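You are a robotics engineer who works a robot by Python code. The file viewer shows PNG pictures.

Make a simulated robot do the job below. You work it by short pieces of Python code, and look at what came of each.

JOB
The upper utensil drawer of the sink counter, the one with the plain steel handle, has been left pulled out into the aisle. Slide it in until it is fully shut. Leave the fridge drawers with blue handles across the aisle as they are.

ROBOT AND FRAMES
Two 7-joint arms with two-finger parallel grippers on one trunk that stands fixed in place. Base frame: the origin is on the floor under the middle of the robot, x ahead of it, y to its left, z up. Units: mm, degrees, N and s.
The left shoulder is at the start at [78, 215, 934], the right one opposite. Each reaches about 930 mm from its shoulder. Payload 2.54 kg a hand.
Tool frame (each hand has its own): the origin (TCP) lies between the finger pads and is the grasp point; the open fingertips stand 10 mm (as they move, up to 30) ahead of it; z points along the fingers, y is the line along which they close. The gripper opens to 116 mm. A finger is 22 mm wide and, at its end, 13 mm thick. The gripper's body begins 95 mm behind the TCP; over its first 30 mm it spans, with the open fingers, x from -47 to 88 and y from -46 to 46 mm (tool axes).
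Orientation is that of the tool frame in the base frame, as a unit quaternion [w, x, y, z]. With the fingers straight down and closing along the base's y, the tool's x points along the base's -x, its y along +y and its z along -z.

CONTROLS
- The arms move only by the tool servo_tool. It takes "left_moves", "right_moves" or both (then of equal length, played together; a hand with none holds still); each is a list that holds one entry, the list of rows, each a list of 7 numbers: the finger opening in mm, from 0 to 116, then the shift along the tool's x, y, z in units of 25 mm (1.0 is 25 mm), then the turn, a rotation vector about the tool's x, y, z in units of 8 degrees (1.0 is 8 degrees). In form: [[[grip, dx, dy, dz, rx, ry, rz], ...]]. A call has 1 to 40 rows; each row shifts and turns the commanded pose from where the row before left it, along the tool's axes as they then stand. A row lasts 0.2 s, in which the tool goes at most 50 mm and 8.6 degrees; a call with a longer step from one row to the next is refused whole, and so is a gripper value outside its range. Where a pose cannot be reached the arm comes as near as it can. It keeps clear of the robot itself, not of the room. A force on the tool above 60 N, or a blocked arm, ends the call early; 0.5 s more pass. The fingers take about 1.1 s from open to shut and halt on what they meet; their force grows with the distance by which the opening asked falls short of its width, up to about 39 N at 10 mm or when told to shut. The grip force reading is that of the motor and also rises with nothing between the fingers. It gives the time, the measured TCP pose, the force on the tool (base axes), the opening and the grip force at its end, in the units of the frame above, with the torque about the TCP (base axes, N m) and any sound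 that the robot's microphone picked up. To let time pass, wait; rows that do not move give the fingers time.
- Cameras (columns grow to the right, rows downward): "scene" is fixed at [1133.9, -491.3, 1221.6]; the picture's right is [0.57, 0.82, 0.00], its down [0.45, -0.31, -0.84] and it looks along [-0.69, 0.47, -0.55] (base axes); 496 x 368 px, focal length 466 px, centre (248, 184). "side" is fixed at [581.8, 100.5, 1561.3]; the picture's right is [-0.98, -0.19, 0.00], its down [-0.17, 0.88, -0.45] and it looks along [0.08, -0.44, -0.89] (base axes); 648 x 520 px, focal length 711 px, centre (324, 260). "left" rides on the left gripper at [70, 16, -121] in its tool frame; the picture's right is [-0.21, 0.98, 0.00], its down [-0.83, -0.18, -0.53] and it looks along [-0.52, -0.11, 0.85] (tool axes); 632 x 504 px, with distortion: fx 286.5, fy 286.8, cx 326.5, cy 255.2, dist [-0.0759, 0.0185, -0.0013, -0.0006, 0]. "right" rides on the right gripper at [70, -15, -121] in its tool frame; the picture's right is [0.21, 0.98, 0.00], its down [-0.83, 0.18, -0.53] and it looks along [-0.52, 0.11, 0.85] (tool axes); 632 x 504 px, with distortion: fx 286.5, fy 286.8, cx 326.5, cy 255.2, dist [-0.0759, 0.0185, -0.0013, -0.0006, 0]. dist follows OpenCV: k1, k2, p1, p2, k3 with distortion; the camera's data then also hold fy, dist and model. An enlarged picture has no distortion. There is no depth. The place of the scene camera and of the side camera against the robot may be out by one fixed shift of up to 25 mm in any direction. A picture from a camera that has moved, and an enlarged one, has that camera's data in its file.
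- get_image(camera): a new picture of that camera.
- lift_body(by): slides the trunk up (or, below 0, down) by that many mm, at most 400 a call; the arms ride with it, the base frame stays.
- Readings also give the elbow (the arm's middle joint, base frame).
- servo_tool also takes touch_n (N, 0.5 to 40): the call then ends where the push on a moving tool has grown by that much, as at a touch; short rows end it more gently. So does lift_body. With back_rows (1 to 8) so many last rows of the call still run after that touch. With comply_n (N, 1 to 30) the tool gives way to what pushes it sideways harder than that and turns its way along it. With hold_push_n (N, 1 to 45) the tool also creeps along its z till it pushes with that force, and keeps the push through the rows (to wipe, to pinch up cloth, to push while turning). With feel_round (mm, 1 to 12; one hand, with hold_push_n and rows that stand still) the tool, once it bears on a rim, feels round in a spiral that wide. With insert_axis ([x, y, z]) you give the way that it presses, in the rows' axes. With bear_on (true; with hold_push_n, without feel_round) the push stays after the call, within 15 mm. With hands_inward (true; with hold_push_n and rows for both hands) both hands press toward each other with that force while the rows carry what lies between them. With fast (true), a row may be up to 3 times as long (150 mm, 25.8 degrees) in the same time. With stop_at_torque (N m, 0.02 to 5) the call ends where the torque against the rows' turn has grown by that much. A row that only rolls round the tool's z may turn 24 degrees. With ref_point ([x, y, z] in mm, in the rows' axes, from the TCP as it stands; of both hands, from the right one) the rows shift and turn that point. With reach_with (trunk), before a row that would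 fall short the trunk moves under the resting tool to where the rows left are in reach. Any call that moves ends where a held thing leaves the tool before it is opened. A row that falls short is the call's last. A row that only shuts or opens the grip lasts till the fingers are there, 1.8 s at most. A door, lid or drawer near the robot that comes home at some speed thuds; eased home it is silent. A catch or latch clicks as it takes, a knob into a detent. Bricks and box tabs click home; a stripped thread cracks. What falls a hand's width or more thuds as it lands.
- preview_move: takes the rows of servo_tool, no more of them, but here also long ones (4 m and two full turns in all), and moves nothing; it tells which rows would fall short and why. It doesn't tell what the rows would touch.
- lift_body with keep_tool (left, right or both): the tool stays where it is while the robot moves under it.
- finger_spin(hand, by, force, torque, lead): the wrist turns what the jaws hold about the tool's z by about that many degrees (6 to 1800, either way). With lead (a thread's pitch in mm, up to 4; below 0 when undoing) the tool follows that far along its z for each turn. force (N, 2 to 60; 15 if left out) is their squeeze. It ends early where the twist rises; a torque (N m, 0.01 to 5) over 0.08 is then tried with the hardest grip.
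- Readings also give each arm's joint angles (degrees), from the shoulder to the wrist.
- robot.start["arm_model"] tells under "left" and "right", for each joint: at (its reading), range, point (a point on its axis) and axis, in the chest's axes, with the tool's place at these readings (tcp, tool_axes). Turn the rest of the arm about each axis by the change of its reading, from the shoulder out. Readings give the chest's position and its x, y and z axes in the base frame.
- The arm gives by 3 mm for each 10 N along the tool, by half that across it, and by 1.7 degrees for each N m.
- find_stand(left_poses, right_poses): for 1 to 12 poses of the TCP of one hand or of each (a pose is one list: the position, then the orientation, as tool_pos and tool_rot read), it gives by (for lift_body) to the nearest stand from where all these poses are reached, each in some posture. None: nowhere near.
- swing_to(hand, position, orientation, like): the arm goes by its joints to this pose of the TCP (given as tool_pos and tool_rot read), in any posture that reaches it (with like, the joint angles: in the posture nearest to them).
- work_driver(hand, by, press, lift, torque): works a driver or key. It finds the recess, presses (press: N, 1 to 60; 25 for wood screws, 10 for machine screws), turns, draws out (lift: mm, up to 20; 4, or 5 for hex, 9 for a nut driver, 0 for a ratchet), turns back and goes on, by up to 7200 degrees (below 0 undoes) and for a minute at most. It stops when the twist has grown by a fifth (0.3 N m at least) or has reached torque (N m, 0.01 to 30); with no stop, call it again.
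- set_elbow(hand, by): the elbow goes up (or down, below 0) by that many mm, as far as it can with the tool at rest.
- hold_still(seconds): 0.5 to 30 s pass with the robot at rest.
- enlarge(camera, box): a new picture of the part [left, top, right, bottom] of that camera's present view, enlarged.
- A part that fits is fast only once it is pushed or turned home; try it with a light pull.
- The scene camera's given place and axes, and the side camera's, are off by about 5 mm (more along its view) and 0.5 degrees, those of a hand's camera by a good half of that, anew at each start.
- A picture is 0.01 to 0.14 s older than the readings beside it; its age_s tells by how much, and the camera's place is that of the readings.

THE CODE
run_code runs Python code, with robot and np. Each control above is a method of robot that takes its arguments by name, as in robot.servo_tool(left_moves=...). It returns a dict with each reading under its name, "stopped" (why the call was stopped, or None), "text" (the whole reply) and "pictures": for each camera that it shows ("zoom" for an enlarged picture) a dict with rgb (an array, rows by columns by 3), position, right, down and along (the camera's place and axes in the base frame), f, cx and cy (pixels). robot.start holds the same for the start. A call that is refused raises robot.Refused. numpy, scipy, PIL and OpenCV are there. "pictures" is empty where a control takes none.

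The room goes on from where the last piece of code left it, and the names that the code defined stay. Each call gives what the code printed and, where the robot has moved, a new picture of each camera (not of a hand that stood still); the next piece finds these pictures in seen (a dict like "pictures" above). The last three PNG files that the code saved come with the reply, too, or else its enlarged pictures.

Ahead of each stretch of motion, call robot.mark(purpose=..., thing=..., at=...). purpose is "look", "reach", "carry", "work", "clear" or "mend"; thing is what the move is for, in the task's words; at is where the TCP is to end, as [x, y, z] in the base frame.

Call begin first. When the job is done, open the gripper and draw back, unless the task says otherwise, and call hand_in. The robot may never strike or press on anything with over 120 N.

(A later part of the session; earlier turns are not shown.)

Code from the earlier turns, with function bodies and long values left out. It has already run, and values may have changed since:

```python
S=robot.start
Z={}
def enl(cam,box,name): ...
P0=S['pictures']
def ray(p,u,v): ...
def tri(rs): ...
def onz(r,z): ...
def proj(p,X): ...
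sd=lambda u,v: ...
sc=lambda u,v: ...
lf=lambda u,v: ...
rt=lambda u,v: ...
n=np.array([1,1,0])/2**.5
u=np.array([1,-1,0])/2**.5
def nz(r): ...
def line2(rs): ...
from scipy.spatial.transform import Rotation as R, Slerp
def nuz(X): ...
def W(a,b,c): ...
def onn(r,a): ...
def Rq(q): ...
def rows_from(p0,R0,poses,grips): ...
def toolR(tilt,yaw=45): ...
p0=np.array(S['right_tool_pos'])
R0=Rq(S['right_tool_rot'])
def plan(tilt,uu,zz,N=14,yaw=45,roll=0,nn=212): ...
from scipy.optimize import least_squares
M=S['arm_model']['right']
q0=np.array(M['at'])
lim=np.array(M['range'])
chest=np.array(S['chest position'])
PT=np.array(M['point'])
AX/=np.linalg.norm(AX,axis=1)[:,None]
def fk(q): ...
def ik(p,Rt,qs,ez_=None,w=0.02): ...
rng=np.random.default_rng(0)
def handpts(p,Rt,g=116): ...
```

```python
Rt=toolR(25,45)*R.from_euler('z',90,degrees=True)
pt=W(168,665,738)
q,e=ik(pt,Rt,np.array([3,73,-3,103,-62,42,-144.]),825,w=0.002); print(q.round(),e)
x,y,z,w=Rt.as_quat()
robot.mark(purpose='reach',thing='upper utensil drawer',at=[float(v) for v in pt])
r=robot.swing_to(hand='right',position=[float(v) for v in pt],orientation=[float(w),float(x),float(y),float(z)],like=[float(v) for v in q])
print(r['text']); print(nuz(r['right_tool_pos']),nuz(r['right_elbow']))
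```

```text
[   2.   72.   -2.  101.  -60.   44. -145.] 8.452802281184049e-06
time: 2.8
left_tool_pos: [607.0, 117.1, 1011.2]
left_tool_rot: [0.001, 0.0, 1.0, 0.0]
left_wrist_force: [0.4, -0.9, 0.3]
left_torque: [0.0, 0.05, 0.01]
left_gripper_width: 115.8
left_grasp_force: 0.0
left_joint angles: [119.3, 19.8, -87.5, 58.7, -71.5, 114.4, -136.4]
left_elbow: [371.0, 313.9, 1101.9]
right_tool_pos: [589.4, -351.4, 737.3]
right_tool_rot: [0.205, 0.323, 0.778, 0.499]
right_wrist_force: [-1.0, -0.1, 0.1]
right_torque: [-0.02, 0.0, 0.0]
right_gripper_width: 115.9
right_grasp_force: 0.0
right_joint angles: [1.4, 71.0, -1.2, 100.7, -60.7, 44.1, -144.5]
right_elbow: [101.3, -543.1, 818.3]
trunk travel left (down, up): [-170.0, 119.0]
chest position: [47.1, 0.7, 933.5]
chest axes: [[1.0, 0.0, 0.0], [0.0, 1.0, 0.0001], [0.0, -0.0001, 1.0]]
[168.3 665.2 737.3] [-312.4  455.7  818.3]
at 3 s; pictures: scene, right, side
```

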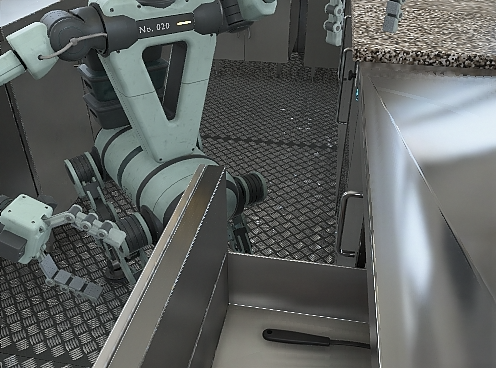

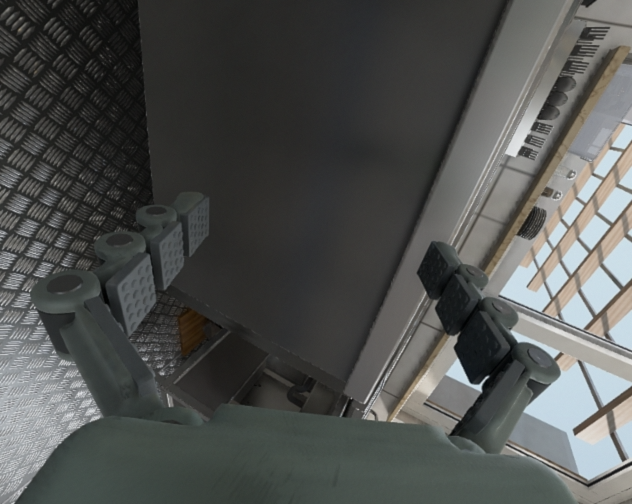

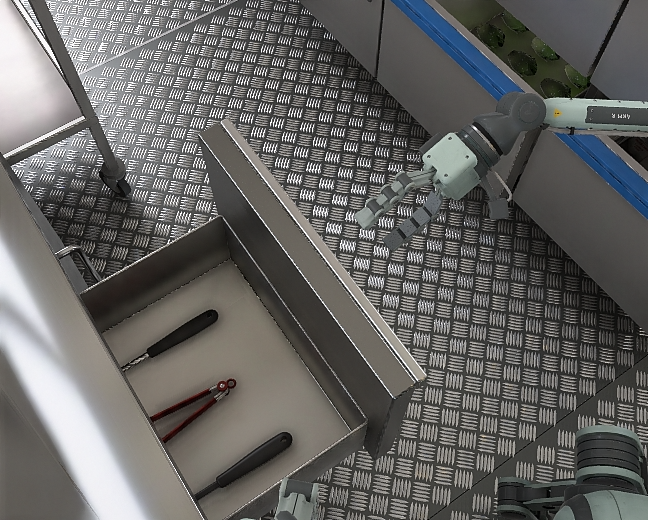

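```python
def along(r,steps,g=0,d=n):
    v=Rq(r['right_tool_rot']).inv().apply(d)
    return [[float(g),*map(float,v*s/25),0.,0.,0.] for s in steps]
appr=[3,5,6,7,8,9,9,9,8,8]
push=[7,7,7,8,10,13,15,16,16,16,16,16,15,14,12,10,7,5]
pv=robot.preview_move(right_moves=[along(r,appr+push+[10]*9)])['text'];print(pv,sum(appr),sum(push))
if 'fall short' not in pv or 'no ' in pv.lower():
    p=np.array(r['right_tool_pos'])
    robot.mark(purpose='work',thing='upper utensil drawer',at=[float(v) for v in p+n*(sum(appr)+sum(push))])
    r=robot.servo_tool(right_moves=[along(r,appr+push)])
    print(r['text']); print(nuz(r['right_tool_pos']),nuz(r['right_wrist_force']))
```

```text
every row is in reach 72 210
time: 8.7
left_tool_pos: [607.0, 117.0, 1011.2]
left_tool_rot: [0.001, 0.0, 1.0, 0.0]
left_wrist_force: [-0.3, 0.1, 0.0]
left_torque: [0.03, 0.0, -0.01]
left_gripper_width: 115.8
left_grasp_force: 0.1
left_joint angles: [119.3, 19.8, -87.5, 58.7, -71.6, 114.4, -136.4]
left_elbow: [371.0, 313.9, 1101.9]
right_tool_pos: [789.0, -153.1, 737.1]
right_tool_rot: [0.205, 0.323, 0.779, 0.497]
right_wrist_force: [-2.2, -2.2, 0.1]
right_torque: [0.02, 0.02, 0.01]
right_gripper_width: 0.0
right_grasp_force: 29.3
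right_joint angles: [51.9, 34.4, -37.9, 74.0, -96.4, 46.4, -124.4]
right_elbow: [318.5, -402.2, 764.3]
right joints allow a turn about the tool's z of: [300.0, -40.0]
trunk travel left (down, up): [-170.0, 119.0]
chest position: [47.1, 0.8, 933.4]
chest axes: [[1.0, 0.0, 0.0], [0.0, 1.0, 0.0], [0.0, 0.0, 1.0]]
[449.6 666.2 737.1] [-3.1 -0.   0.1]
at 9 s; pictures: scene, right, side
```

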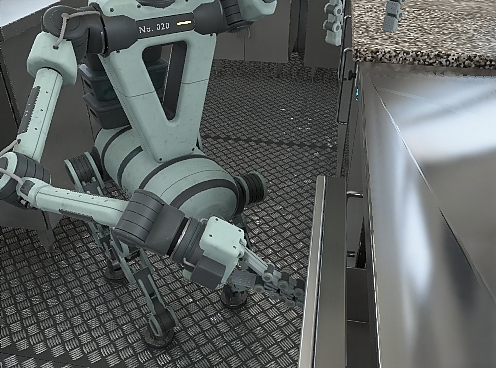

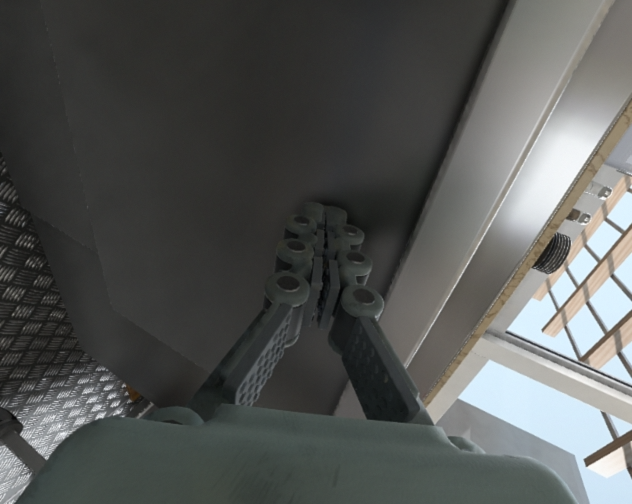

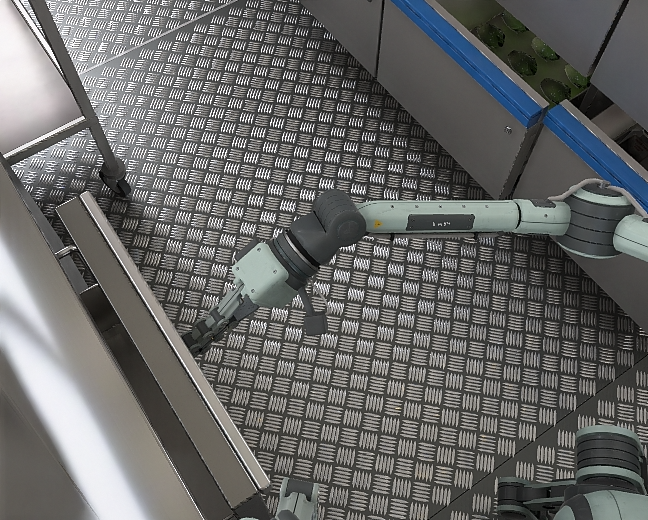

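```python
b0=nuz(onz(sd(397,270),800)); b1=nuz(onz(ray(seen['side'],55,209),800)); print(b0,b1)
p=np.array(r['right_tool_pos'])
robot.mark(purpose='work',thing='upper utensil drawer',at=[float(v) for v in p+n*75])
r=robot.servo_tool(right_moves=[along(r,[5]*9+[4]*5+[3]*10)],touch_n=14)
print(r['text']); print(nuz(r['right_tool_pos']),nuz(r['right_wrist_force']))
```

```text
[299.8 903.5 800. ] [503.7 905.2 800. ]
time: 12.2
left_tool_pos: [606.9, 117.0, 1011.2]
left_tool_rot: [0.001, 0.0, 1.0, 0.0]
left_wrist_force: [0.5, 0.5, 0.2]
left_torque: [0.0, -0.07, -0.01]
left_gripper_width: 115.8
left_grasp_force: 0.1
left_joint angles: [119.3, 19.8, -87.5, 58.7, -71.6, 114.4, -136.4]
left_elbow: [371.0, 313.9, 1101.9]
right_tool_pos: [827.7, -113.1, 736.2]
right_tool_rot: [0.203, 0.322, 0.781, 0.495]
right_wrist_force: [-2.6, -3.6, -0.5]
right_torque: [-0.05, -0.01, 0.0]
right_gripper_width: 0.0
right_grasp_force: 29.5
right_joint angles: [57.7, 26.2, -40.5, 62.9, -97.7, 45.7, -127.1]
right_elbow: [356.5, -357.1, 774.5]
right joints allow a turn about the tool's z of: [330.0, -40.0]
trunk travel left (down, up): [-171.0, 118.0]
chest position: [47.0, 0.7, 933.5]
chest axes: [[1.0, 0.0, 0.0001], [0.0, 1.0, 0.0002], [-0.0001, -0.0002, 1.0]]
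heard: thud
stopped in row 15 (right hand): the force on the tool changed by as much as was asked; the commanded pose now lies on the row's line, as far along as the tool got
[505.3 665.2 736.2] [-4.4  0.7 -0.5]
at 12 s; pictures: scene, right, side
```

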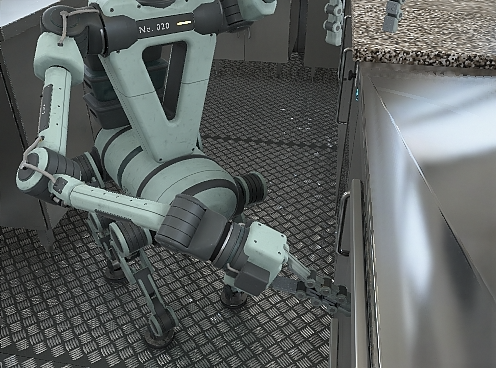

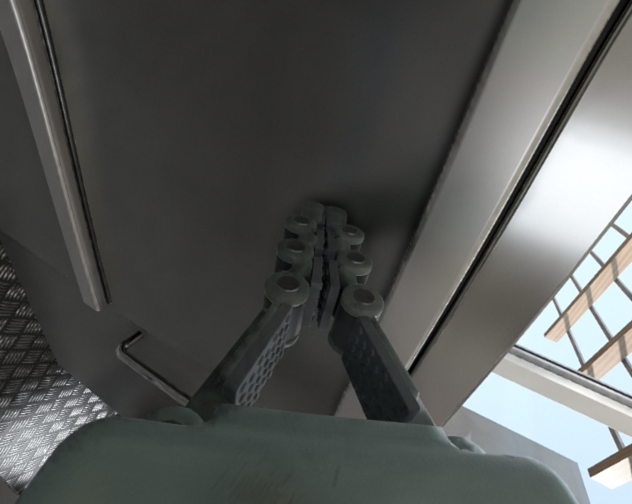

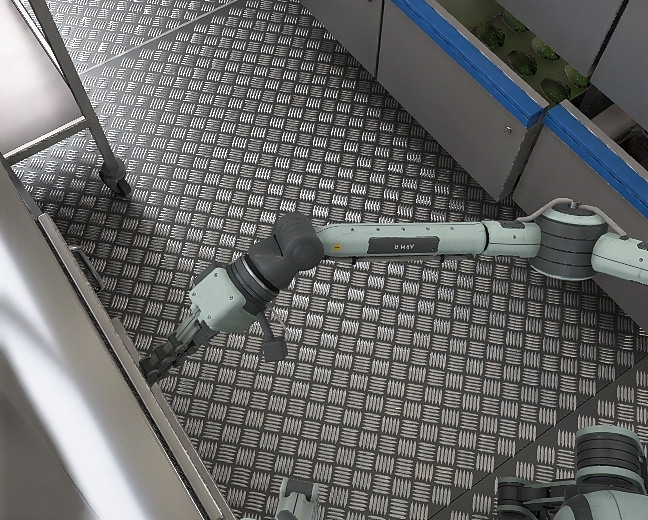

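```python
enl('side',[20,200,190,380],'zs4'); enl('scene',[300,165,400,300],'zc3'); enl('left',[220,110,380,280],'zl2')
```

```text
zs4 (520, 648, 3) {'position': array([ 581.8,  100.5, 1561.3]), 'right': array([-0.9822, -0.1879,  0.    ]), 'down': array([-0.1678,  0.8768, -0.4507]), 'along': array([ 0.0847, -0.4426, -0.8927]), 'f': 2053.9, 'cx': 936.0, 'cy': 173.3, 'age_s': 0.116}
zc3 (368, 496, 3) {'position': array([1133.9, -491.3, 1221.6]), 'right': array([0.5653, 0.8249, 0.    ]), 'down': array([ 0.4505, -0.3088, -0.8377]), 'along': array([-0.691 ,  0.4736, -0.5461]), 'f': 1268.9, 'cx': -30.0, 'cy': 51.8, 'age_s': 0.117}
zl2 (504, 632, 3) {'position': array([ 537.5,  131.7, 1133.2]), 'right': array([ 0.2144,  0.9767, -0.0006]), 'down': array([ 0.8263, -0.1811,  0.5333]), 'along': array([ 0.5207, -0.1148, -0.8459]), 'f': 830.5, 'cx': 395.1, 'cy': 431.4, 'age_s': 0.127}
at 12 s; pictures: zs4.png, zc3.png, zl2.png
```

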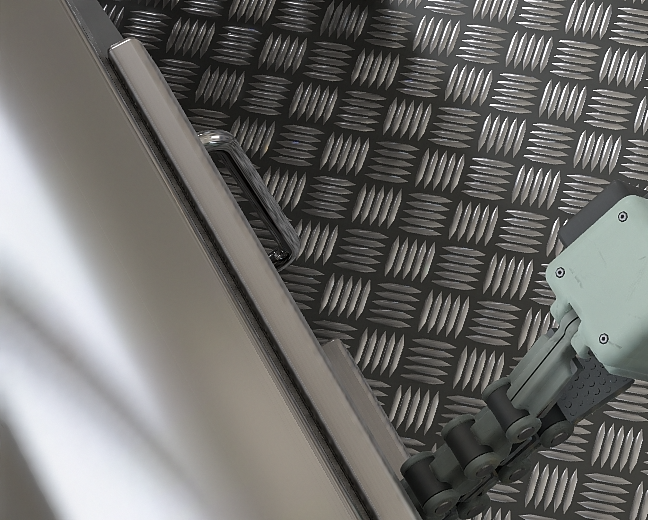

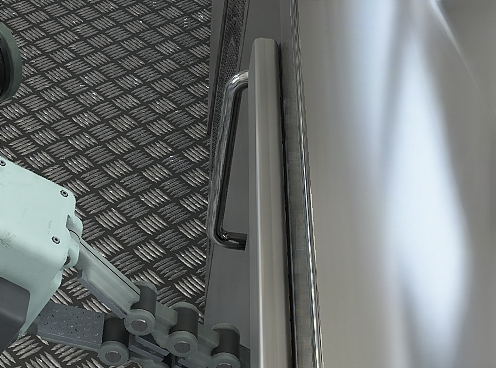

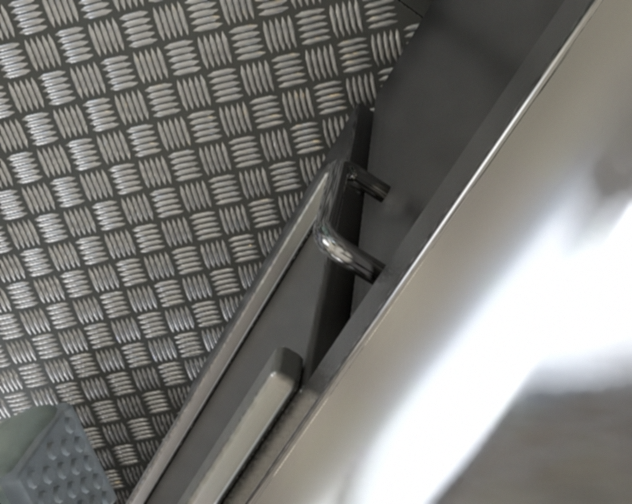

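```python
def onu(r_,a):
    o,d=r_; return nuz(o+d*(a-o@u)/(d@u))
a=nuz(onz(ray(Z['zs4'],133,38),800)); print('side upper',a,'lower',onu(ray(Z['zs4'],338,338),a[1]))
a=nuz(onz(ray(Z['zl2'],280,347),770)); print('left upper',a,'lower',onu(ray(Z['zl2'],335,160),a[1]))
print('lower far corner',[ (nuz(t[0]),t[1]) for t in [tri([ray(Z['zs4'],338,338),ray(seen['right'],101,310)])]])
```

```text
side upper [515.4 905.9 800. ] lower [515.7 905.9 460.3]
left upper [523.2 469.2 770. ] lower [528.1 469.2 405.8]
lower far corner [(array([520.9, 901.9, 456.6]), [7.4, 7.4])]
at 12 s; pictures: none, as the robot has not moved
```

```python
p=np.array(r['right_tool_pos'])
s1=[6,14,20,22]; s2=[22,22,20,16,12,8,4]
robot.mark(purpose='clear',thing='upper utensil drawer',at=[float(v) for v in p-n*(sum(s1)+sum(s2))])
r=robot.servo_tool(right_moves=[along(r,s1,0,-n)+along(r,s2,116,-n)])
print(r['text']); print(nuz(r['right_tool_pos']))
enl('side',[20,200,190,380],'zs5')
```

```text
time: 14.8
left_tool_pos: [607.0, 117.1, 1011.2]
left_tool_rot: [0.001, 0.0, 1.0, 0.0]
left_wrist_force: [0.3, 0.6, 1.3]
left_torque: [-0.04, 0.01, 0.04]
left_gripper_width: 115.8
left_grasp_force: 0.0
left_joint angles: [119.3, 19.8, -87.5, 58.7, -71.6, 114.4, -136.4]
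left_elbow: [371.0, 313.9, 1101.9]
right_tool_pos: [708.7, -229.7, 735.2]
right_tool_rot: [0.205, 0.324, 0.779, 0.496]
right_wrist_force: [-0.2, -0.4, 0.0]
right_torque: [0.02, -0.01, 0.0]
right_gripper_width: 115.8
right_grasp_force: 0.1
right_joint angles: [39.9, 50.3, -31.8, 89.6, -87.9, 45.5, -125.1]
right_elbow: [236.7, -477.2, 766.6]
right joints allow a turn about the tool's z of: [300.0, -40.0]
trunk travel left (down, up): [-171.0, 118.0]
chest position: [47.1, 0.8, 933.5]
chest axes: [[1.0, 0.0, 0.0], [0.0, 1.0, 0.0], [0.0, 0.0, 1.0]]
[338.7 663.5 735.2]
zs5 (520, 648, 3) {'position': array([ 581.8,  100.5, 1561.3]), 'right': array([-0.9822, -0.1879,  0.    ]), 'down': array([-0.1678,  0.8768, -0.4507]), 'along': array([ 0.0847, -0.4426, -0.8927]), 'f': 2053.9, 'cx': 936.0, 'cy': 173.3, 'age_s': 0.105}
at 15 s; pictures: scene, right, side, zs5.png
```

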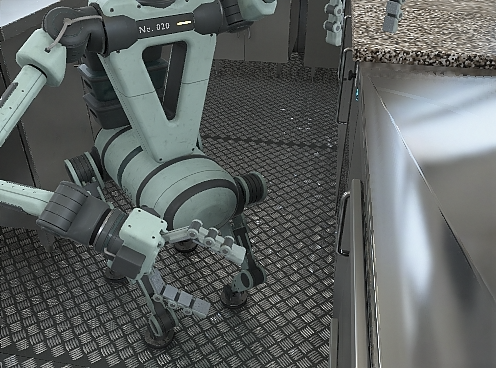

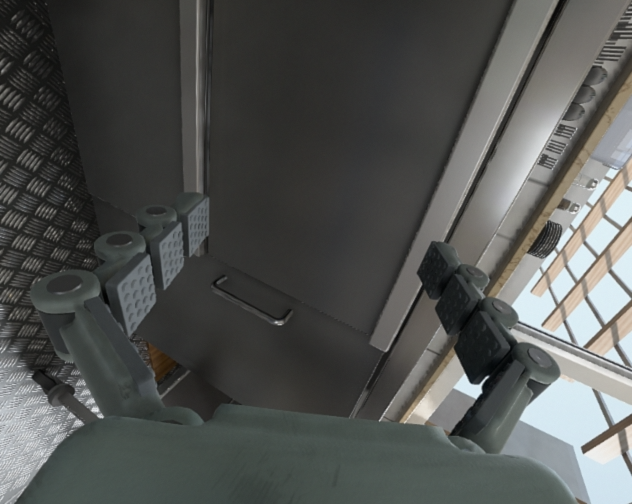

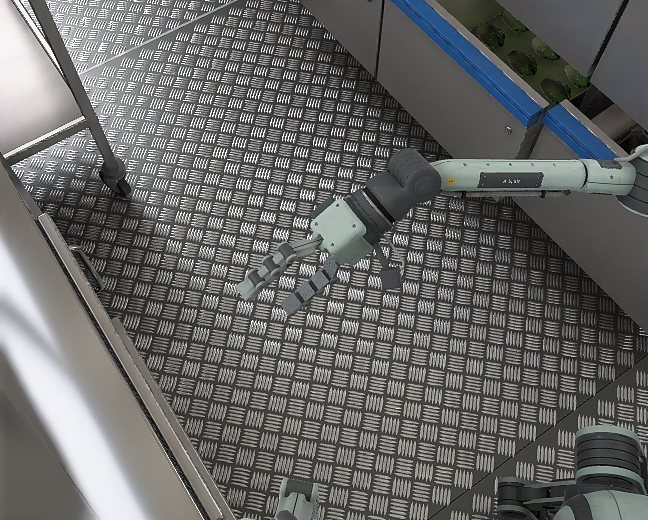

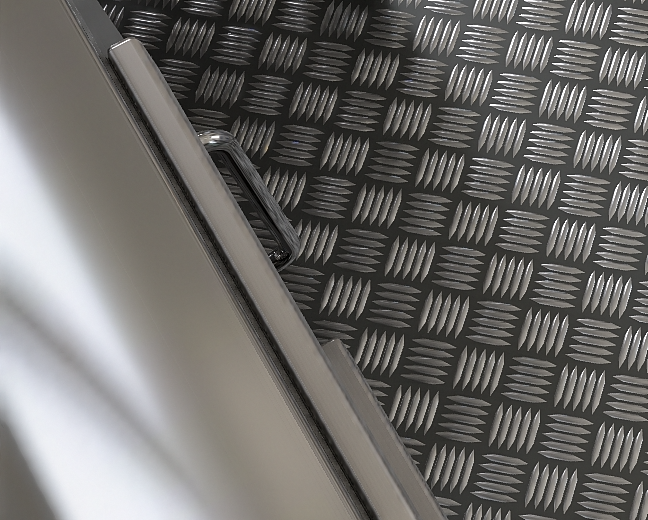

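Request:
hand_in()

```text
Handed in.
```

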